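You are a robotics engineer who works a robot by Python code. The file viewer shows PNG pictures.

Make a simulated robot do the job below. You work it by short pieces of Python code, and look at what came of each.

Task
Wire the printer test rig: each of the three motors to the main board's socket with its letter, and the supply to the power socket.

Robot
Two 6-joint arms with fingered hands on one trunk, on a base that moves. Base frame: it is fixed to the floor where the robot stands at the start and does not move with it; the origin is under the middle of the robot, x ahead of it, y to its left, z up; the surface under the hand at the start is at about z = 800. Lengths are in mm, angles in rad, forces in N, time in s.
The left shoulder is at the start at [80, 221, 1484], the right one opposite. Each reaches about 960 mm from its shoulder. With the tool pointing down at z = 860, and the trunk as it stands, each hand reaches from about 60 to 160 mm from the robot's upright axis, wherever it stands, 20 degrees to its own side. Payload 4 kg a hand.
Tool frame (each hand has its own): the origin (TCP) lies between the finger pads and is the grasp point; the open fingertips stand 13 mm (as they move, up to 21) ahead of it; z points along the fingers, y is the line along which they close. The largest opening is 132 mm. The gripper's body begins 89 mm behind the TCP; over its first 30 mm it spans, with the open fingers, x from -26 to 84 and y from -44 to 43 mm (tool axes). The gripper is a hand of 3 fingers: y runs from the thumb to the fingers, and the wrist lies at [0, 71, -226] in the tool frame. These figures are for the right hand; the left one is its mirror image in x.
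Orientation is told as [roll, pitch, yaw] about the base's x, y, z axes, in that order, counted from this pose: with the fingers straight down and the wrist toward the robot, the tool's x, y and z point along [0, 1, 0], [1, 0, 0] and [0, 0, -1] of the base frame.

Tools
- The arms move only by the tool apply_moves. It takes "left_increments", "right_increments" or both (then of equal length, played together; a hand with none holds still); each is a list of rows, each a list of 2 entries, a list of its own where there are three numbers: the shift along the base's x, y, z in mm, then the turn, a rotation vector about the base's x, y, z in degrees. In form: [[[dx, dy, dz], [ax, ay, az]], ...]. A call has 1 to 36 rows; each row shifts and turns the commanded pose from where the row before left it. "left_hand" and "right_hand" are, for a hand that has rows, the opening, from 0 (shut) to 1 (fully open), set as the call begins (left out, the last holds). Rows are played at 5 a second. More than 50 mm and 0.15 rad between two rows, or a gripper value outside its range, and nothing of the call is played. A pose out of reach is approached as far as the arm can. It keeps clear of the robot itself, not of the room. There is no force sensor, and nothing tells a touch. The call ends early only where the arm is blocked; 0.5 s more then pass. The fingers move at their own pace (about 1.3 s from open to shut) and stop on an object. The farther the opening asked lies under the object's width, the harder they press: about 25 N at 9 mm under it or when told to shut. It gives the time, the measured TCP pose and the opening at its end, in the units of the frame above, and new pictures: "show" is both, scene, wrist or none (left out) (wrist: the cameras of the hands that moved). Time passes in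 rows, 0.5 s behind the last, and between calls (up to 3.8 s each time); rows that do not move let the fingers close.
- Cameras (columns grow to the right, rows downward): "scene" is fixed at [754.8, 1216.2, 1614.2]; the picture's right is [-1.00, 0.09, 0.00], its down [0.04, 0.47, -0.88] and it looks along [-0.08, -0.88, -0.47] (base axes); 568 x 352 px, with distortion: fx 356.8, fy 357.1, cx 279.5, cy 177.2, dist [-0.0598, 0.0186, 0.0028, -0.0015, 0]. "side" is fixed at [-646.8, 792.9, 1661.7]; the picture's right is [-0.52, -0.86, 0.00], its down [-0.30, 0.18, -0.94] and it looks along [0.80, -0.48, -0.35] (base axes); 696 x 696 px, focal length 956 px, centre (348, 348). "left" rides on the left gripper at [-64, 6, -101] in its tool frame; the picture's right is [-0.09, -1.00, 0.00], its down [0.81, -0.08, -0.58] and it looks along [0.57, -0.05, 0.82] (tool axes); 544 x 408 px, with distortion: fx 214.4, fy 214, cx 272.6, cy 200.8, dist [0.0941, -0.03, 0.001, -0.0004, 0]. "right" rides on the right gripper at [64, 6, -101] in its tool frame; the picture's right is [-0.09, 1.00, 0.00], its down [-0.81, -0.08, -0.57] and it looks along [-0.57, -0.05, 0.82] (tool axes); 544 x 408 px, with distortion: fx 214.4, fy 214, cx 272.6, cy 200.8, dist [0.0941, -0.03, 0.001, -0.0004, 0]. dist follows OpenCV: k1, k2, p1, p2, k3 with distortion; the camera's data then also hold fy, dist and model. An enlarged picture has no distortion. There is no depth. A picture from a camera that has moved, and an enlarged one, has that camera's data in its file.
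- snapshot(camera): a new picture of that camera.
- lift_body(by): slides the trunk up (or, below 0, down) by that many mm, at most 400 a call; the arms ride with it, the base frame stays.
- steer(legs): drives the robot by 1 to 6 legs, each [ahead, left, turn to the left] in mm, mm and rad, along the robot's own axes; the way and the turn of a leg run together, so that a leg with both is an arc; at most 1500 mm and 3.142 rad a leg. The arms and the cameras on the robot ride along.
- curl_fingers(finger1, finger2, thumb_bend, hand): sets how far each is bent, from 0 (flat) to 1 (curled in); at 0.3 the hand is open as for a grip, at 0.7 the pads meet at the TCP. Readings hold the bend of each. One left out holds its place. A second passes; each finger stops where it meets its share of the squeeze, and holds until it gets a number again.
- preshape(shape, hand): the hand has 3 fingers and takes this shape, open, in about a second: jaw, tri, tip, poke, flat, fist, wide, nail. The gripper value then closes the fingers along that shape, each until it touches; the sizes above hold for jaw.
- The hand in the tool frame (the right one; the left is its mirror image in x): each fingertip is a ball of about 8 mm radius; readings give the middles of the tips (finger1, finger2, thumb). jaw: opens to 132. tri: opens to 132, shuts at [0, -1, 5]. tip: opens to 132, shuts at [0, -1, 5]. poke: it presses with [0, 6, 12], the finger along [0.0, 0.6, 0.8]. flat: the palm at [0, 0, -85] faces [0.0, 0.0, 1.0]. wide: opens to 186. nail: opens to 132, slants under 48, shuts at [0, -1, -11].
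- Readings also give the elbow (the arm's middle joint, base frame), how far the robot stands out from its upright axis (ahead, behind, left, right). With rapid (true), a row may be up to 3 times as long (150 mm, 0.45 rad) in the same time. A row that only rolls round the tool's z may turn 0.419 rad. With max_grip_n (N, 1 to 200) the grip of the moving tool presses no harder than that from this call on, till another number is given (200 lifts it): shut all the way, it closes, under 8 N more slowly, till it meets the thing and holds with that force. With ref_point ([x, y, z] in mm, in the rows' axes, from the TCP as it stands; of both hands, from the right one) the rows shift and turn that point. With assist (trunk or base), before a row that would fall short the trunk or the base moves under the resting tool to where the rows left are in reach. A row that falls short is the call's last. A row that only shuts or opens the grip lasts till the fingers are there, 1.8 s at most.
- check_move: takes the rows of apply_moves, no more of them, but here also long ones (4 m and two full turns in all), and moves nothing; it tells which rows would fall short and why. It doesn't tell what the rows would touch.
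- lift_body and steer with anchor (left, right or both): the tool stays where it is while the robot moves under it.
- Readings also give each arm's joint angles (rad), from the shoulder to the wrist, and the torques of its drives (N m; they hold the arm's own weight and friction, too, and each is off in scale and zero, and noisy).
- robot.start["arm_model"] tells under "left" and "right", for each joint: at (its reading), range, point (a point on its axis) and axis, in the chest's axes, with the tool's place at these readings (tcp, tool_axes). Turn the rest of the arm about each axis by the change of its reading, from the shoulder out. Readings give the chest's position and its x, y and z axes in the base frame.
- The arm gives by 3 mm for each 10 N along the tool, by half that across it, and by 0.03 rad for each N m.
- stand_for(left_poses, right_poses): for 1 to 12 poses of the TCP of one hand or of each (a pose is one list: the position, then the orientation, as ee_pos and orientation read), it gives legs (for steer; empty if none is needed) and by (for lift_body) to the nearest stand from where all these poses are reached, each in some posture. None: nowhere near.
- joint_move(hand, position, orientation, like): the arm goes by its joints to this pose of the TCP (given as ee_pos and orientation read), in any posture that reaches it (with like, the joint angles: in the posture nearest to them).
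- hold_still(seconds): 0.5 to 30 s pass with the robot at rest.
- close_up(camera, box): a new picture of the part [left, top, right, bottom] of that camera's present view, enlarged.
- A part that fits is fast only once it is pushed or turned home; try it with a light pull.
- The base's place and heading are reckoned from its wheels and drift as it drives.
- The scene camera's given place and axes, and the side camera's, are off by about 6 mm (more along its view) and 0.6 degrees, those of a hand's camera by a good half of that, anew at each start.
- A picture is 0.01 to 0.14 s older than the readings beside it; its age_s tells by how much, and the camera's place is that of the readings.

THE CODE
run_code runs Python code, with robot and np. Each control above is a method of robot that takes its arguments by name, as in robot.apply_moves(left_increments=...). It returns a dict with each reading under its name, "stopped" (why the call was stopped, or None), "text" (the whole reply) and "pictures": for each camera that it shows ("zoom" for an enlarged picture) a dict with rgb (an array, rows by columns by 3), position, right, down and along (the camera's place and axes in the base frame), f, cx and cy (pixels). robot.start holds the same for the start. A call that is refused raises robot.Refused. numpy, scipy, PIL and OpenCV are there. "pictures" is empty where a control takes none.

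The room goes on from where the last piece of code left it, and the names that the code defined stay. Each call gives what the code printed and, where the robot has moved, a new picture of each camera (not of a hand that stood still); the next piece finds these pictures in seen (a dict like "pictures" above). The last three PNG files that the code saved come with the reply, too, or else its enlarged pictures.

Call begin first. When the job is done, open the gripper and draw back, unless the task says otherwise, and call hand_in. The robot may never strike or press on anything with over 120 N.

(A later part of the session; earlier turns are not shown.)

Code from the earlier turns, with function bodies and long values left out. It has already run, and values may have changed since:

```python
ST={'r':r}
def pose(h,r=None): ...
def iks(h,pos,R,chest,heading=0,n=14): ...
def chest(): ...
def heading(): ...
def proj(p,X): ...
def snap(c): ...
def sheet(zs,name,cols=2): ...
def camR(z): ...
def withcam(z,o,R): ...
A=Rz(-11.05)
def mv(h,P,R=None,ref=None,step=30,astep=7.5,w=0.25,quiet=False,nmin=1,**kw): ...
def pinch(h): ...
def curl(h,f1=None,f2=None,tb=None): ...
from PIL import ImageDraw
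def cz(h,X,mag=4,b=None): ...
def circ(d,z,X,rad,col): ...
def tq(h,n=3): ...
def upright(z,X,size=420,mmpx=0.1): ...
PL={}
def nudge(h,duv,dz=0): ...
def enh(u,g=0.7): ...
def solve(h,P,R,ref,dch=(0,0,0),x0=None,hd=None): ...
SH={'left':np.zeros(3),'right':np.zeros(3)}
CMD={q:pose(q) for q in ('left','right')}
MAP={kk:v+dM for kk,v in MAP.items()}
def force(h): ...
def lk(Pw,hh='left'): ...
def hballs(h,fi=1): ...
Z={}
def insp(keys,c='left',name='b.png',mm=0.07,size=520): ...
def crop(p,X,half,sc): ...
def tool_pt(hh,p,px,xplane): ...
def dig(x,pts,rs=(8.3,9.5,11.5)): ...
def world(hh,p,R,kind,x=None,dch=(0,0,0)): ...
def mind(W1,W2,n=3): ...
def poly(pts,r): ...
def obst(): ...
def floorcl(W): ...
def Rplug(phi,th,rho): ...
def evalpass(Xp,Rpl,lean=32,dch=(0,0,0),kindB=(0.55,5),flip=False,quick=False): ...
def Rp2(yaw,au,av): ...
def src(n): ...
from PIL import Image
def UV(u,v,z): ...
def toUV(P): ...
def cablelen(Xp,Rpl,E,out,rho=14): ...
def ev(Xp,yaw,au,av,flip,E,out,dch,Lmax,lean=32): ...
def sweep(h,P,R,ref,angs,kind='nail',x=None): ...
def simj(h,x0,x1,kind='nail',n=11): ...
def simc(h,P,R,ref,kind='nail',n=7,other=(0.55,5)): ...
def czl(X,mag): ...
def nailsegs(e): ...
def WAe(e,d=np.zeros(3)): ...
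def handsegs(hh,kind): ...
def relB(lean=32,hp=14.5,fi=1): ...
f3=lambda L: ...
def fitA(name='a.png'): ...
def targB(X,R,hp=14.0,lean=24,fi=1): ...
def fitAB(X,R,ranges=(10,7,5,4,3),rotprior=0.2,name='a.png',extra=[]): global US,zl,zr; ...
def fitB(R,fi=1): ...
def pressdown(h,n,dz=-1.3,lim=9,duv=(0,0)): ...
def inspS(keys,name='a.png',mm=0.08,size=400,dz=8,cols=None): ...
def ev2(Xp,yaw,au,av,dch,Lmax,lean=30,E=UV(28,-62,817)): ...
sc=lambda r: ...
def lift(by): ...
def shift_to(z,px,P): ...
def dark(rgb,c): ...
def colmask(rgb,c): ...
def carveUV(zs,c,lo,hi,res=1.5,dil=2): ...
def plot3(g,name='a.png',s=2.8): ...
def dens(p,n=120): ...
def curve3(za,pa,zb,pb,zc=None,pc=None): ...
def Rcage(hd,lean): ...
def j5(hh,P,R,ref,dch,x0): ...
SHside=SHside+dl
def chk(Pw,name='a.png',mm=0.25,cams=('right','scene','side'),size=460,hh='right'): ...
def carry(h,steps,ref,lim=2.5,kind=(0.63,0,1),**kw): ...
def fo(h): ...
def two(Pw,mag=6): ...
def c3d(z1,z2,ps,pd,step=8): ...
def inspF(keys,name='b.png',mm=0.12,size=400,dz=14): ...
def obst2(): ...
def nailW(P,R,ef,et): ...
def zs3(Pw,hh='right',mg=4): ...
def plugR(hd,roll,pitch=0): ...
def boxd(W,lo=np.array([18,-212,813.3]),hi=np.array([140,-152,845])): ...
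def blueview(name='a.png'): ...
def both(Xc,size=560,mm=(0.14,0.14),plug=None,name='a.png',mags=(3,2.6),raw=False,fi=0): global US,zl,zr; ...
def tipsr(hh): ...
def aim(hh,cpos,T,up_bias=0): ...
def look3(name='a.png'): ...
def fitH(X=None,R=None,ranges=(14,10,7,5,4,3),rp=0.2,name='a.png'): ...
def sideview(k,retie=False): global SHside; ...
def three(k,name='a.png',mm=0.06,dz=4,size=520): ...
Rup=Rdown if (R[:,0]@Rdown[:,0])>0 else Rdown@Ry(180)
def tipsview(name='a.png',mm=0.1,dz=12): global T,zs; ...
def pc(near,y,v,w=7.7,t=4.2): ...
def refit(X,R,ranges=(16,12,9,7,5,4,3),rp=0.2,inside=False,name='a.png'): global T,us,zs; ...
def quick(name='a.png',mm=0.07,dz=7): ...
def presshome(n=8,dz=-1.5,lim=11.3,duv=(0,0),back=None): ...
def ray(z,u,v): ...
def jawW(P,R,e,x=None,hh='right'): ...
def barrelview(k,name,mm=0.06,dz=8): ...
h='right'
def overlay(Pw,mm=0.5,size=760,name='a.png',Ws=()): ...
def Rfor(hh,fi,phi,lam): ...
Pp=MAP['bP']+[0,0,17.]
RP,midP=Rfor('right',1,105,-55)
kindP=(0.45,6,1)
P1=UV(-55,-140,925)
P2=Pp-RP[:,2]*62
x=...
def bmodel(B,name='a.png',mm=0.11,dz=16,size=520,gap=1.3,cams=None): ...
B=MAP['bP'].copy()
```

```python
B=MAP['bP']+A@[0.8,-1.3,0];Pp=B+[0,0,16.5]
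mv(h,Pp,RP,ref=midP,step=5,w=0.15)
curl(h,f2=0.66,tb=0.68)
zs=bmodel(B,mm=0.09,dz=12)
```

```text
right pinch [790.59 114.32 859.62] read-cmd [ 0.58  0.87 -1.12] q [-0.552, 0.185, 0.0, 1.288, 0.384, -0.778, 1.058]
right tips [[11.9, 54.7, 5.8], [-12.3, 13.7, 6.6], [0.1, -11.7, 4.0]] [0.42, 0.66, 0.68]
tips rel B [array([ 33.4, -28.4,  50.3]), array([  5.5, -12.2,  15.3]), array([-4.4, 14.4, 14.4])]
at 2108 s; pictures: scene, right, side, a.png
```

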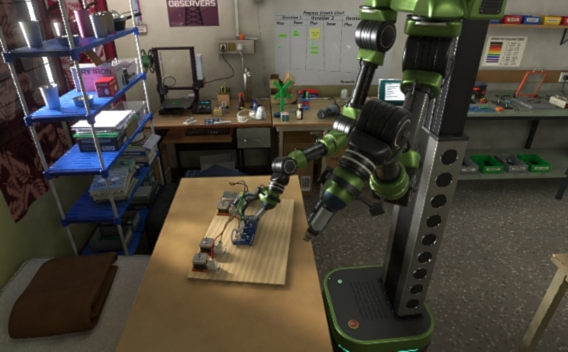

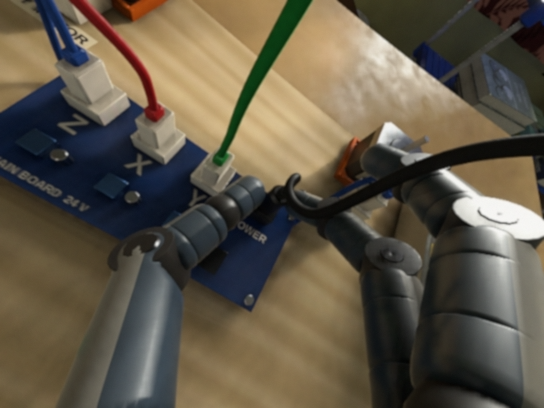

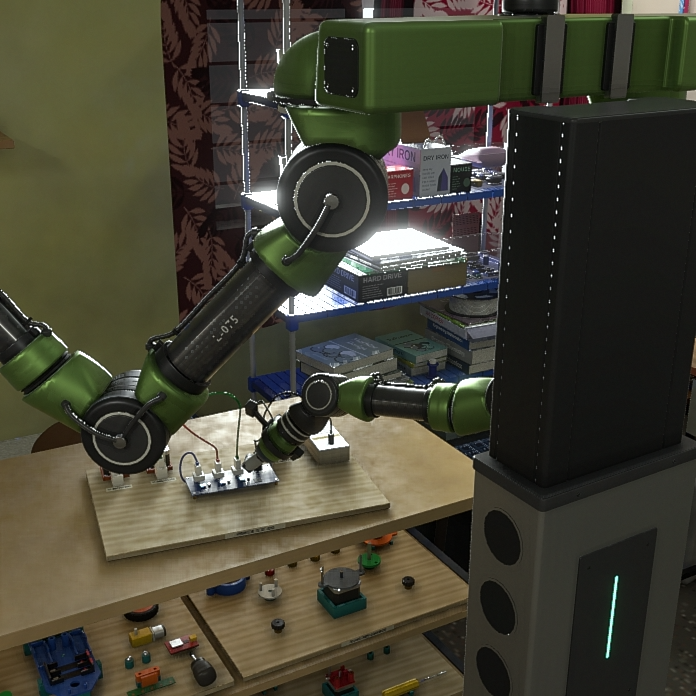

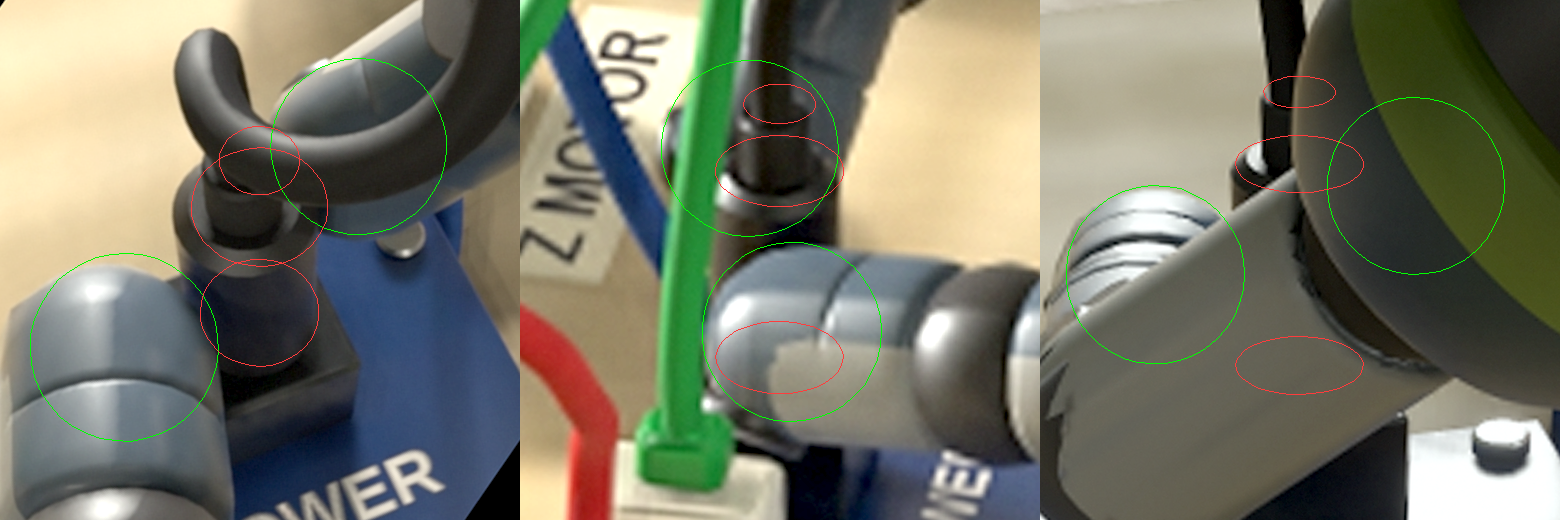

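```python
PL['t0']=tq(h,2)
curl(h,f2=0.745,tb=0.703);print(force(h))
zs=bmodel(B,mm=0.09,dz=12)
```

```text
right tips [[11.9, 54.7, 5.8], [-12.4, 12.0, 4.6], [0.0, -9.0, 3.8]] [0.42, 0.68, 0.7]
[-1.2 -1.2 -1.7]
tips rel B [array([ 33.7, -28.2,  49.7]), array([  3.3, -11.2,  15. ]), array([-3.1, 12.4, 15. ])]
at 2111 s; pictures: scene, right, side, a.png
```

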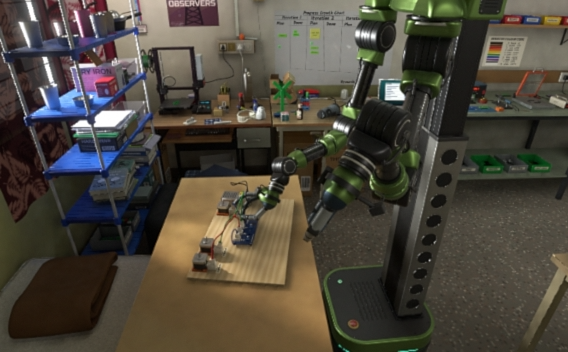

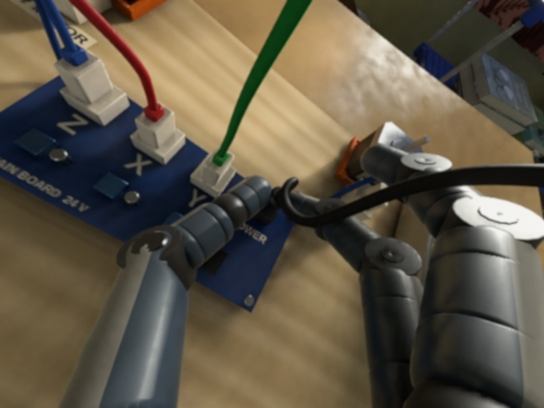

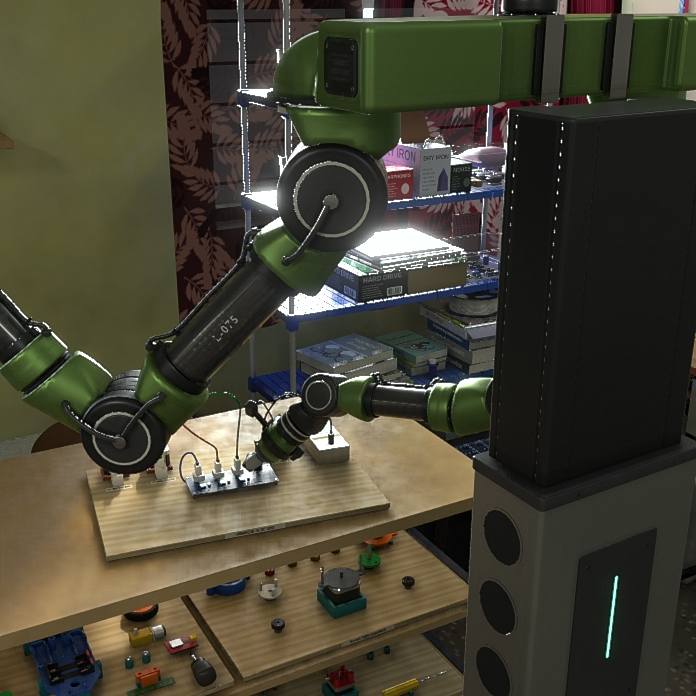

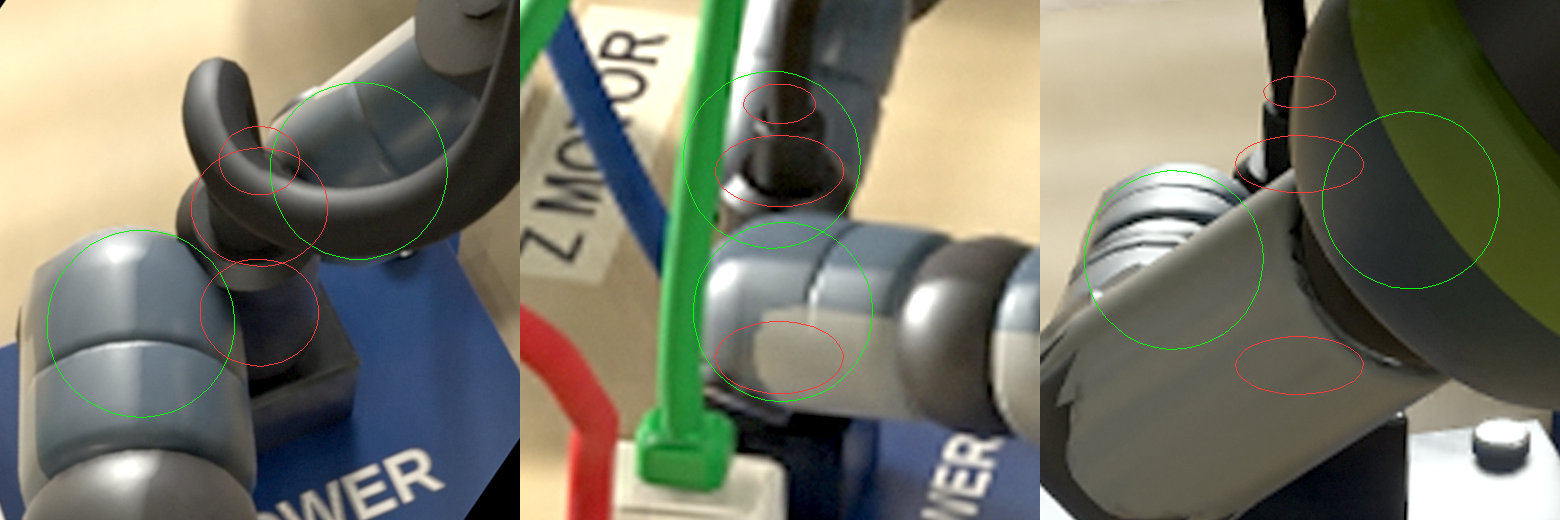

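```python
nudge(h,(1.0,-0.2),-1.0)
pressdown(h,6,dz=-1.2,lim=7)
zs=bmodel(B,mm=0.09,dz=12);print(ST['r'][h+'_fingertips'])
```

```text
nudge (1.0, -0.2) -1.0 read-cmd [-0.55  0.96  0.42] F [-3.87 -2.74 -0.56]
nudge (0, 0) -1.2 read-cmd [ 0.86  1.53 -0.16] F [-4.35 -2.92  4.38]
nudge (0, 0) -1.2 read-cmd [0.82 1.73 0.54] F [1.06 0.65 0.85]
nudge (0, 0) -1.2 read-cmd [-1.31  0.61  3.76] F [0.78 0.22 3.09]
nudge (0, 0) -1.2 read-cmd [-1.52 -0.37  2.96] F [-0.23  0.29  6.14]
nudge (0, 0) -1.2 read-cmd [-1.48 -0.05  3.66] F [0.33 1.22 5.56]
nudge (0, 0) -1.2 read-cmd [-1.4   0.58  3.75] F [-1.61  0.04  8.93]
tips rel B [array([ 32.8, -28.5,  46.9]), array([  3.2, -12.6,  14. ]), array([-2.4,  9.7, 13.9])]
[[11.9, 54.7, 5.8], [-11.5, 14.0, 3.8], [0.4, -5.7, 3.4]]
at 2116 s; pictures: scene, right, side, a.png
```

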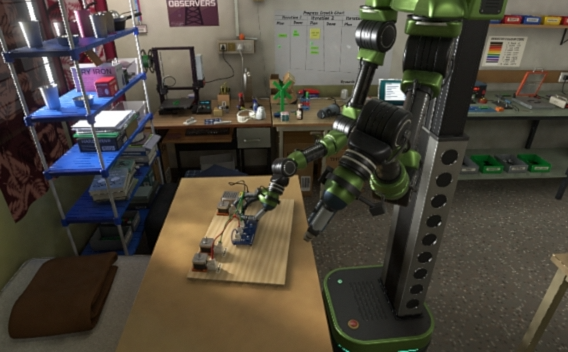

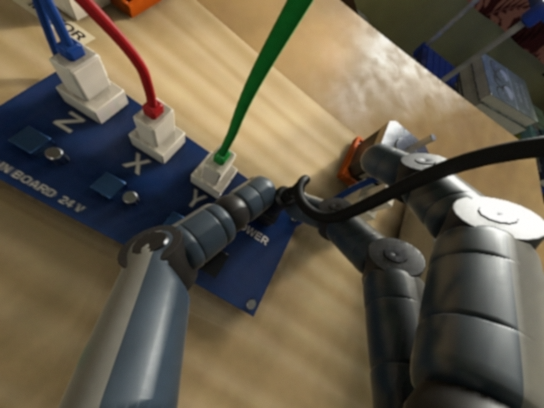

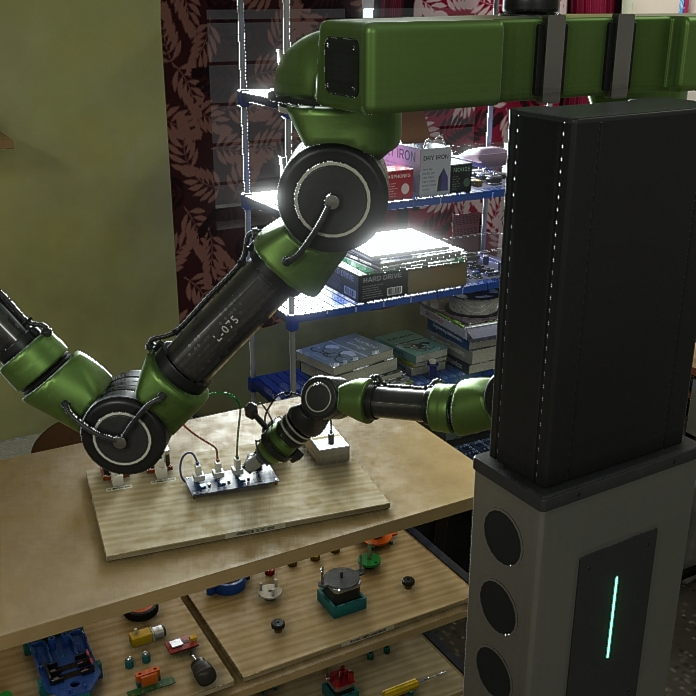

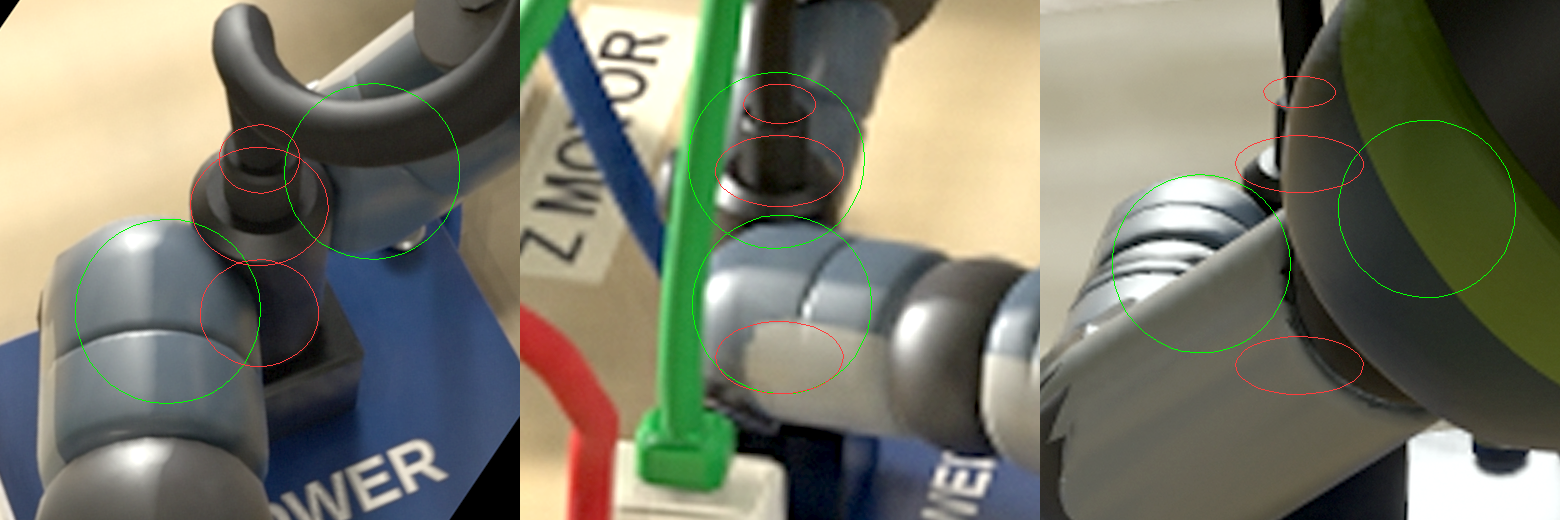

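```python
nudge(h,(0.3,1.3),0);nudge(h,(0,1.0),-0.3)
zs=bmodel(B,mm=0.09,dz=12);print(ST['r'][h+'_fingertips'],force(h))
```

```text
nudge (0.3, 1.3) 0 read-cmd [-1.6   1.34  2.95] F [-2.28 -0.44  8.43]
nudge (0, 1.0) -0.3 read-cmd [-1.79  0.81  2.85] F [ 0.1  -0.07  6.13]
tips rel B [array([ 32.7, -26. ,  45.7]), array([  4.3, -10.4,  12.1]), array([-3.7, 12.4, 13.3])]
[[11.9, 54.7, 5.8], [-11.7, 14.5, 5.1], [0.5, -6.2, 2.2]] [-0.44 -1.69  7.17]
at 2117 s; pictures: scene, side, a.png
```

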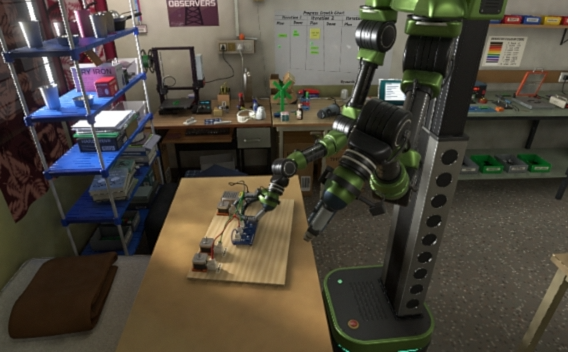

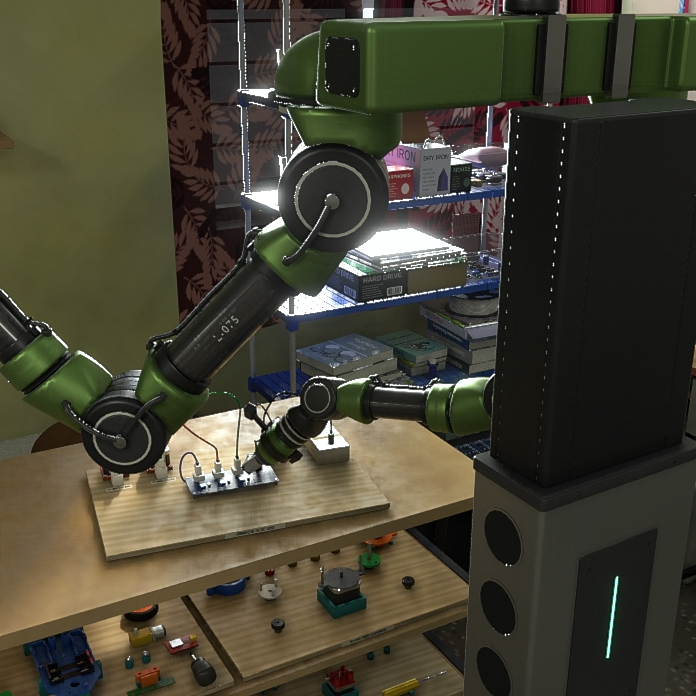

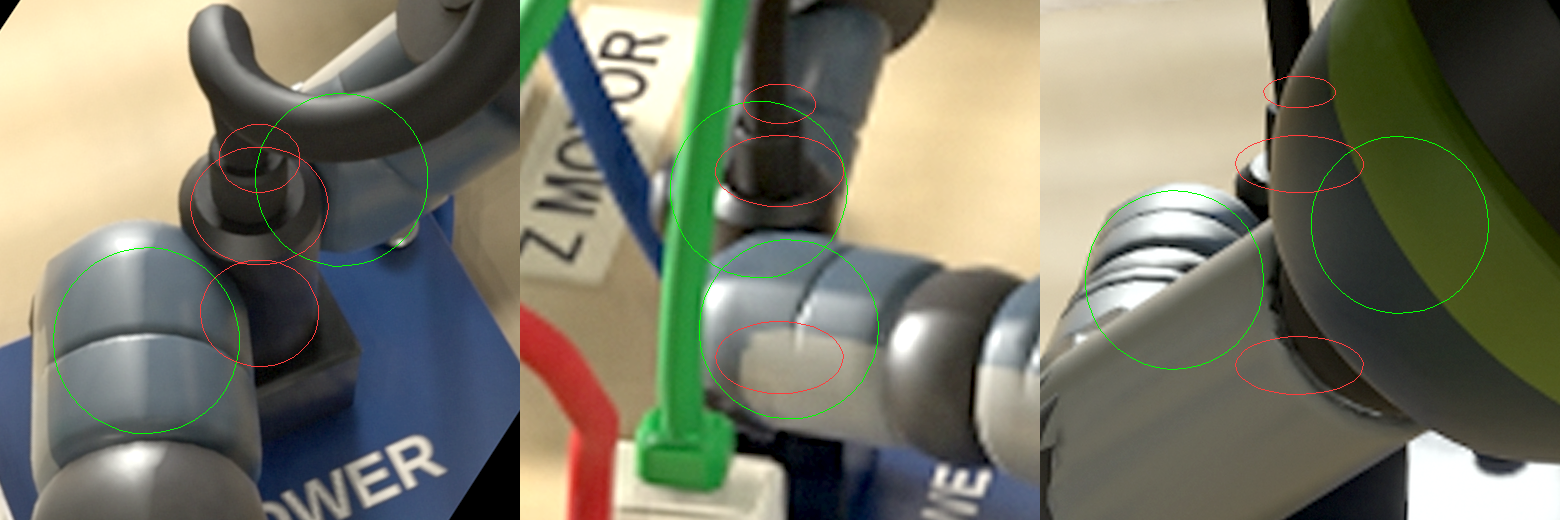

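```python
nudge(h,(0,0.3),-1.5)
nudge(h,(0,0),3.0);nudge(h,(0,0),1.7);print(force(h))
curl(h,f2=0.635,tb=0.66)
p,Rc=CMD[h];mv(h,pinch(h)-Rc[:,2]*25,step=7,w=0,quiet=True);mv(h,pinch(h)-Rc[:,2]*40,step=15,w=0,quiet=True)
mv(h,UV(-60,-130,930),RP,ref=midP,step=20)
o=barrelview('sup',None,mm=0.05,dz=8)+barrelview('bP',None,mm=0.05,dz=8)
sheet([o[1],o[3],o[0],o[2]],'a.png',2)
```

```text
nudge (0, 0.3) -1.5 read-cmd [-1.12  0.23  3.55] F [-1.03 -0.96  7.89]
nudge (0, 0) 3.0 read-cmd [-1.2   0.11  1.03] F [2.22 1.5  1.84]
nudge (0, 0) 1.7 read-cmd [-0.22 -0.71 -1.58] F [2.33 0.14 0.01]
[-0.26 -2.2   2.08]
right tips [[11.9, 54.7, 5.8], [-11.7, 20.6, 5.3], [-0.4, -16.3, 4.2]] [0.42, 0.62, 0.66]
right pinch [683.66  43.5  937.61] read-cmd [-1.04  0.74 -0.19] q [-0.531, -0.176, 0.0, 1.916, 0.328, -1.038, 1.15]
at 2125 s; pictures: scene, right, side, a.png
```

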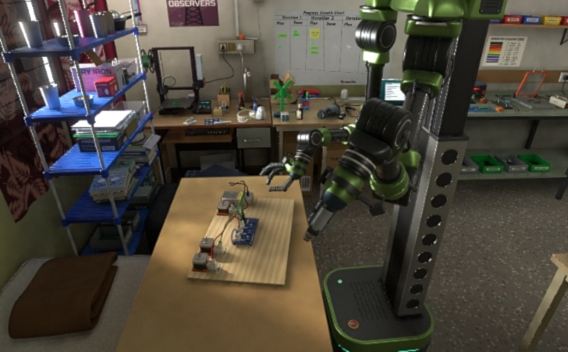

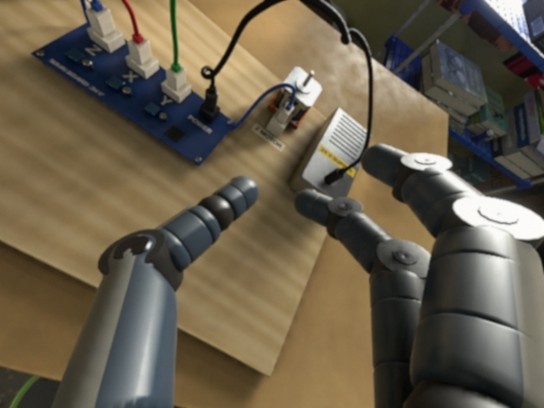

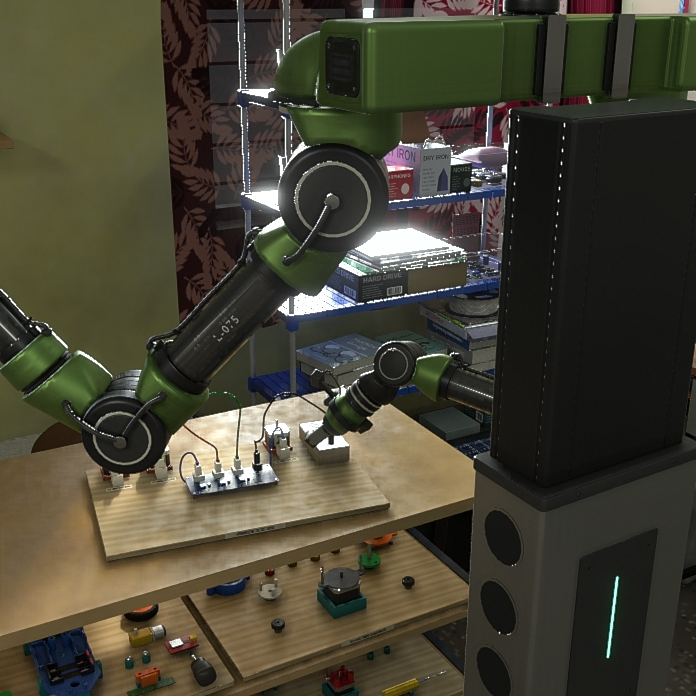

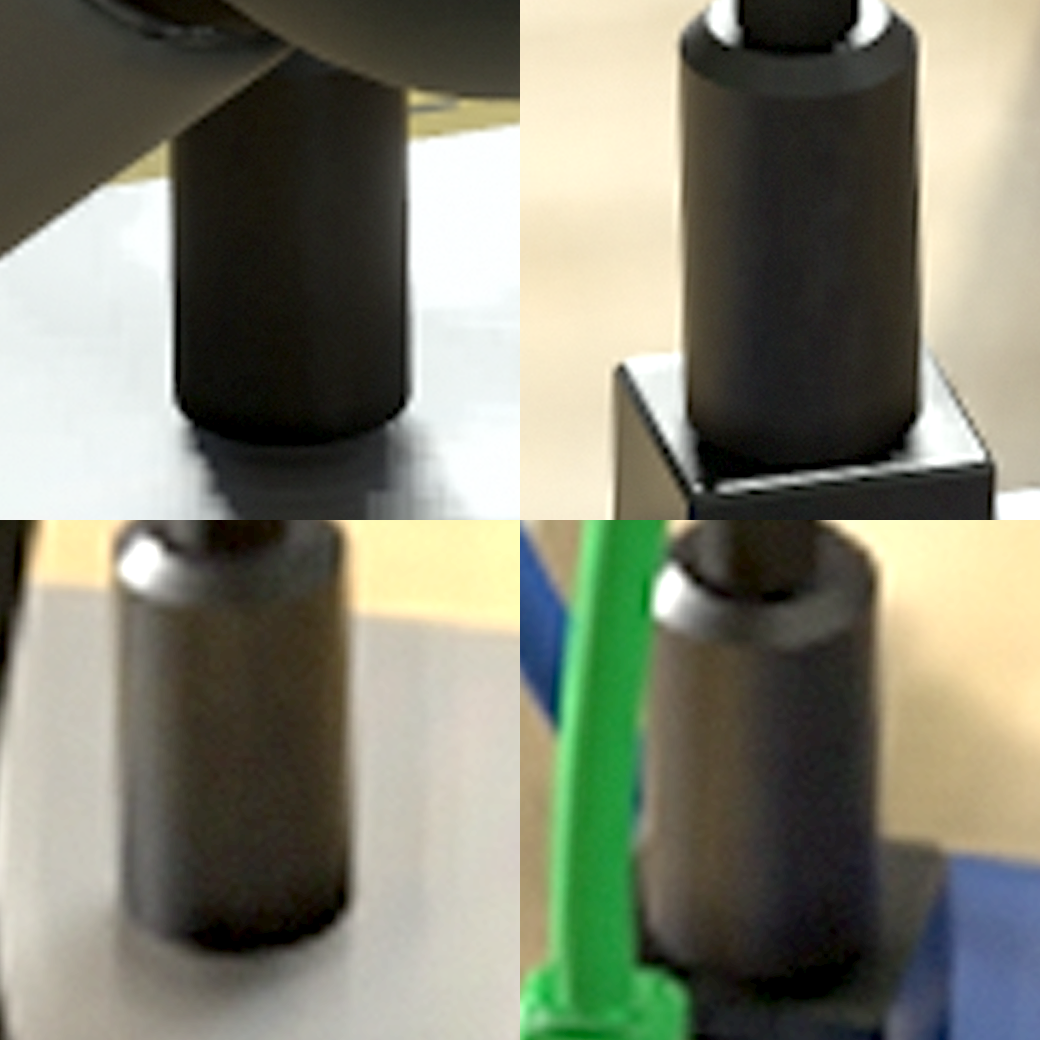

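```python
inspS(['mX','mY','mZ','bZ','bX','bY'],'a.png',cols=3,size=480,mm=0.075,dz=10)
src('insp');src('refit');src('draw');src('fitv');print(Rup,CMD['left'],ST['r']['left_joint angles'])
```

```text
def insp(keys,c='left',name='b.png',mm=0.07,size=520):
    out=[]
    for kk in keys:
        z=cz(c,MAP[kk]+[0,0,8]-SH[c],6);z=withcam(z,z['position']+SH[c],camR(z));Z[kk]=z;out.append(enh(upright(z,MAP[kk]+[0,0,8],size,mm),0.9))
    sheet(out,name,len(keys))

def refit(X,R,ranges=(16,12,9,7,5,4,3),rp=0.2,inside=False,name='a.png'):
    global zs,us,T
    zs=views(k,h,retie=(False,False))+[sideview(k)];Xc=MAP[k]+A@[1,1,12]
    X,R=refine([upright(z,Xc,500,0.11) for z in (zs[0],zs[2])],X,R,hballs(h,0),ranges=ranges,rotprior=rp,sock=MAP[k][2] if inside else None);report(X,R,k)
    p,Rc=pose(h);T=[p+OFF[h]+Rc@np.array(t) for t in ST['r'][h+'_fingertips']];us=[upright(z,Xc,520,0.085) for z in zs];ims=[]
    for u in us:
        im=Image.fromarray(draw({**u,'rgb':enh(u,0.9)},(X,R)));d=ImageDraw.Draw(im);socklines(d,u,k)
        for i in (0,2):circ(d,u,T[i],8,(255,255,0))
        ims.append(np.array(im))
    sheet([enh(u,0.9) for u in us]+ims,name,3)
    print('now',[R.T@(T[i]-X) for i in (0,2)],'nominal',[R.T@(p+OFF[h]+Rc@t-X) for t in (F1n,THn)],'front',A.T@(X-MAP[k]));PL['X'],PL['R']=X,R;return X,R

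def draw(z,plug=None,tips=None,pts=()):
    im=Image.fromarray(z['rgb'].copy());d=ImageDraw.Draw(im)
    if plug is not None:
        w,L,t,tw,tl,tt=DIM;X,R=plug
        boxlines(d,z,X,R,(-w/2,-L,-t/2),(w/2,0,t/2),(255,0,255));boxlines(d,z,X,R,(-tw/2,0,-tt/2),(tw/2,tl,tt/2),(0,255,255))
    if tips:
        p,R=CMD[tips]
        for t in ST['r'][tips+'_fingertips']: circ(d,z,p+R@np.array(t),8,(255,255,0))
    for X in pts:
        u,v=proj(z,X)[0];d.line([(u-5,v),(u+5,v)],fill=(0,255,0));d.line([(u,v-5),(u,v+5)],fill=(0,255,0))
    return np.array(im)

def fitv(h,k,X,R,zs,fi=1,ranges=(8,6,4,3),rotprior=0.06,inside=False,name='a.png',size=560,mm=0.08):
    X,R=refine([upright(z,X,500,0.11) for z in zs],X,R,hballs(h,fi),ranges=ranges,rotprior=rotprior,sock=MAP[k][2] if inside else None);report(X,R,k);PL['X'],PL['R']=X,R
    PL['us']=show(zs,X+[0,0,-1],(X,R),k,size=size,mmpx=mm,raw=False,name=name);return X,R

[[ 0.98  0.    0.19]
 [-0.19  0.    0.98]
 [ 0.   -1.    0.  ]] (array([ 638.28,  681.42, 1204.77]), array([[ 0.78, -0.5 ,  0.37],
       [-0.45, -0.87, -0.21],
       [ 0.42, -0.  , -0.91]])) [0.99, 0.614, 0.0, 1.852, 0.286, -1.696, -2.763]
at 2125 s; pictures: a.png
```

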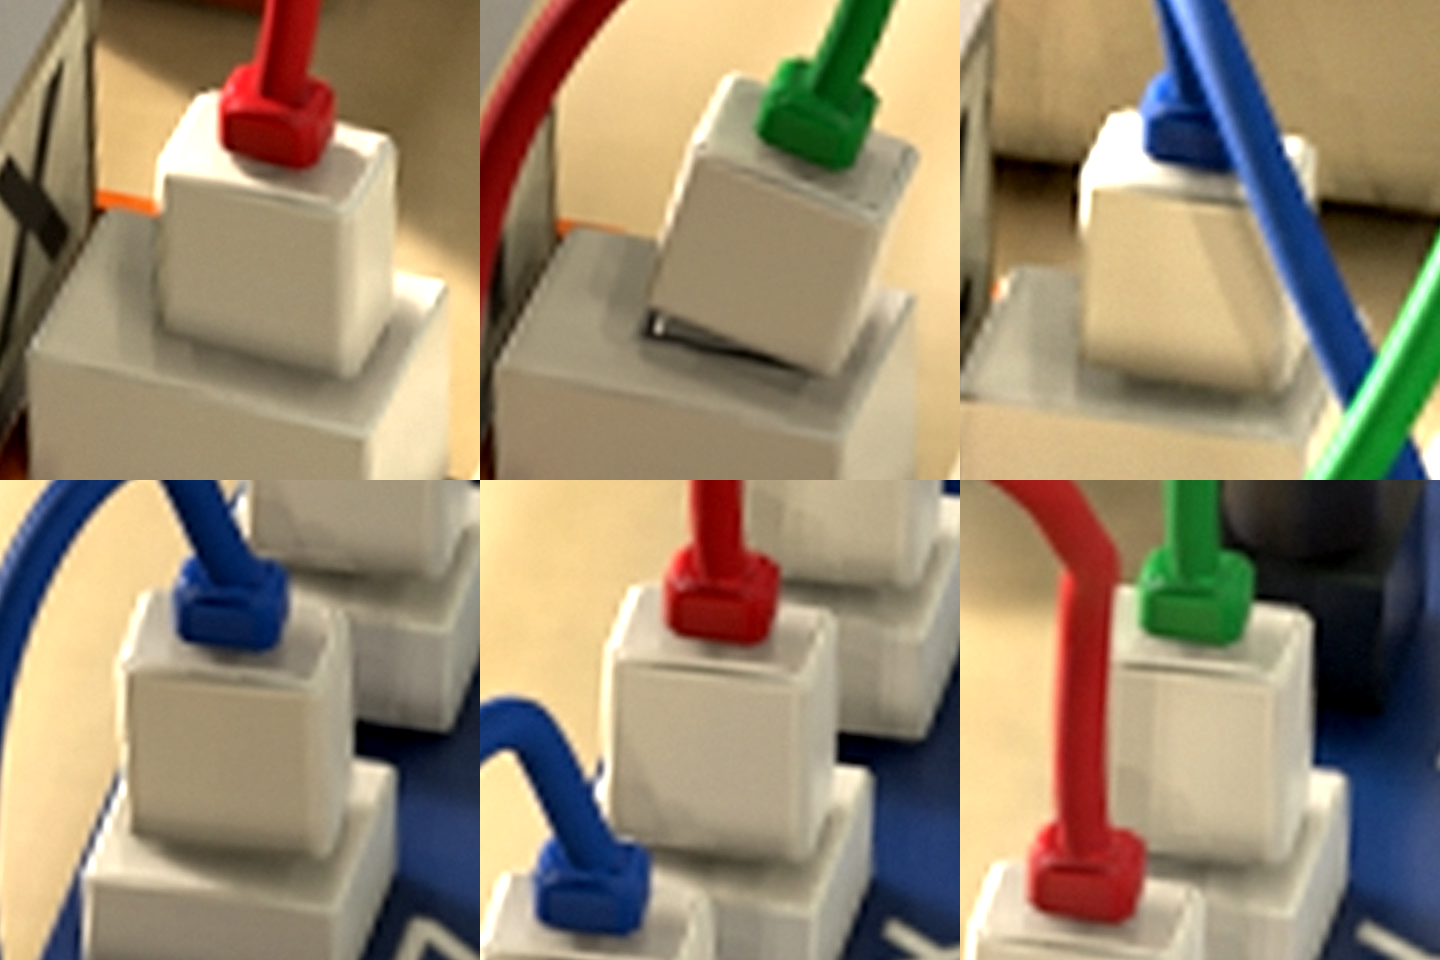

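```python
O=obst2();O3={n:v for n,v in O.items()}
O3['green']=[(a,b,2.5) for a,b,r in O['green'][:-1]];O3['red']=[(a,b,2.5) for a,b,r in O['red']];O3['mY']=O['mY'][:1]
O3['mXplug']=[(MAP['mX'],MAP['mX']+[0,0,20],9)];O3['bZ']=[(MAP['bZ'],MAP['bZ']+[0,0,20],9)];O3['bX']=[(MAP['bX'],MAP['bX']+[0,0,20],9)]
O3['blueloop']=poly([UV(30,73,855),UV(34,80,872),UV(40,95,868),UV(42,100,840),UV(36,97,816)],2.5)
Pg=MAP['mY']+A@[-3.0,0,16.]
res=[]
for hh in ('right','left'):
  for fi in (0,1):
    for phi in (90,270):
      for lam in (-80,-70,-60,-50,-40,-30,-20,20,30,40,50,60,70,80):
       for idle in (0.63,0.55,0.45,0.3):
        R,mid_=Rfor(hh,fi,phi,lam);cs=[]
        for back,e in ((0,0),(0,5),(15,5),(35,5),(60,5)):
            p=Pg-R@mid_-R[:,2]*back;W=world(hh,p,R,(idle,e,fi));cs.append(mind(W,O3,1)[0])
        zmin=min(min(a[2],b[2])-r for v in world(hh,Pg-R@mid_,R,(idle,5,fi)).values() for a,b,r in v)
        if zmin>826: res.append((float(min(cs)[0]),hh,fi,phi,lam,idle,min(cs)[1:],round(zmin)))
seen_=set()
for r in sorted(res,reverse=True):
    c,hh,fi,phi,lam,idle=r[:6]
    if (hh,fi,phi,lam) in seen_ or c<-1: continue
    seen_.add((hh,fi,phi,lam));R,mid_=Rfor(hh,fi,phi,lam);p=Pg-R@mid_;out=[]
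    for dy in (0,100):
        dch=np.array([0,dy,0.]);s=iks(hh,p,R,chest()+dch,heading(),n=6)
        for x in s:
            W=world(hh,p,R,(idle,3,fi),x,dch);f=floorcl(W);cc=mind({n:W[n] for n in('fore','upper')},O3,1)[0]
            if abs(x[3])<1.7: out.append((dy,x.round(2).tolist(),float(f[0]),f[1],float(cc[0])))
    print(r,'zt',(A.T@R[:,2]).round(2),'xt',(A.T@R[:,0]).round(2),out)
```

```text
(7.7, 'right', 1, 270, -20, 0.55, ('th', 'mY'), 840) zt [-0.34  0.03 -0.94] xt [-0.81 -0.51  0.28] []
(7.7, 'left', 0, 270, -20, 0.55, ('th', 'mY'), 840) zt [-0.34  0.03 -0.94] xt [-0.81 -0.51  0.28] []
(5.5, 'right', 1, 270, -30, 0.63, ('th', 'mY'), 839) zt [-0.5   0.03 -0.87] xt [-0.75 -0.51  0.41] []
(5.5, 'left', 0, 270, -30, 0.63, ('th', 'mY'), 839) zt [-0.5   0.03 -0.87] xt [-0.75 -0.51  0.41] []
(3.5, 'right', 1, 270, -40, 0.63, ('th', 'mY'), 839) zt [-0.64  0.03 -0.77] xt [-0.67 -0.51  0.54] []
(3.5, 'left', 0, 270, -40, 0.63, ('th', 'mY'), 839) zt [-0.64  0.03 -0.77] xt [-0.67 -0.51  0.54] []
(2.4, 'right', 0, 90, 40, 0.3, ('f2', 'blueloop'), 839) zt [-0.64 -0.03 -0.77] xt [ 0.67 -0.51 -0.54] []
(2.4, 'left', 1, 90, 40, 0.3, ('f1', 'blueloop'), 839) zt [-0.64 -0.03 -0.77] xt [ 0.67 -0.51 -0.54] []
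(0.5, 'right', 1, 270, -50, 0.63, ('th', 'mY'), 838) zt [-0.77  0.03 -0.64] xt [-0.57 -0.51  0.65] []
(0.5, 'right', 0, 90, 50, 0.45, ('th', 'mY'), 838) zt [-0.77 -0.03 -0.64] xt [ 0.57 -0.51 -0.65] []
(0.5, 'left', 1, 90, 50, 0.45, ('th', 'mY'), 838) zt [-0.77 -0.03 -0.64] xt [ 0.57 -0.51 -0.65] []
(0.5, 'left', 0, 270, -50, 0.63, ('th', 'mY'), 838) zt [-0.77  0.03 -0.64] xt [-0.57 -0.51  0.65] []
at 2125 s; pictures: none, as the robot has not moved
```

```python
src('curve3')
Pw=UV(55,110,865);out=[]
for c,sh,mg in (('scene',SH['scene'],7),('side',SHside,8),('right',np.zeros(3),3.0)):
    z=cz(c,Pw-sh,mg);z=withcam(z,z['position']+sh,camR(z));u=upright(z,Pw,520,0.28);Z['g'+c]=u;out.append(enh(u,0.9))
sheet(out,'a.png',3)
```

```text
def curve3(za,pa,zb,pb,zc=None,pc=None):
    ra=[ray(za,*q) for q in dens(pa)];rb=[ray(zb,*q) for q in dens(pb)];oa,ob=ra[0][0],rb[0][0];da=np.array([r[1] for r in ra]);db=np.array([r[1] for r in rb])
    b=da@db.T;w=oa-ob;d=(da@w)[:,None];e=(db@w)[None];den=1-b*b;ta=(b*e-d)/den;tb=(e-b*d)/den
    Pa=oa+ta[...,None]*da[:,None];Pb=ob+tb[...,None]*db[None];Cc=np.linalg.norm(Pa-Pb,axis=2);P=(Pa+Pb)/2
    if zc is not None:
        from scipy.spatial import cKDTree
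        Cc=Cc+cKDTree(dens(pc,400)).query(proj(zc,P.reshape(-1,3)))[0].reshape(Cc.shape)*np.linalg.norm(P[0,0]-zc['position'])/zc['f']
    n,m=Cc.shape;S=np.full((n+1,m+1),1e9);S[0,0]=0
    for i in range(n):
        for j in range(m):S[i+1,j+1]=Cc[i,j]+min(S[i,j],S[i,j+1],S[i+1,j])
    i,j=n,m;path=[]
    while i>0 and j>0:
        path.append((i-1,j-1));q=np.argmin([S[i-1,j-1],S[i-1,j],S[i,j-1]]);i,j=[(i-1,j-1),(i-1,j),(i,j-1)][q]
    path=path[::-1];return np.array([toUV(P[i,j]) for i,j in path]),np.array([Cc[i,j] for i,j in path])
at 2125 s; pictures: a.png
```

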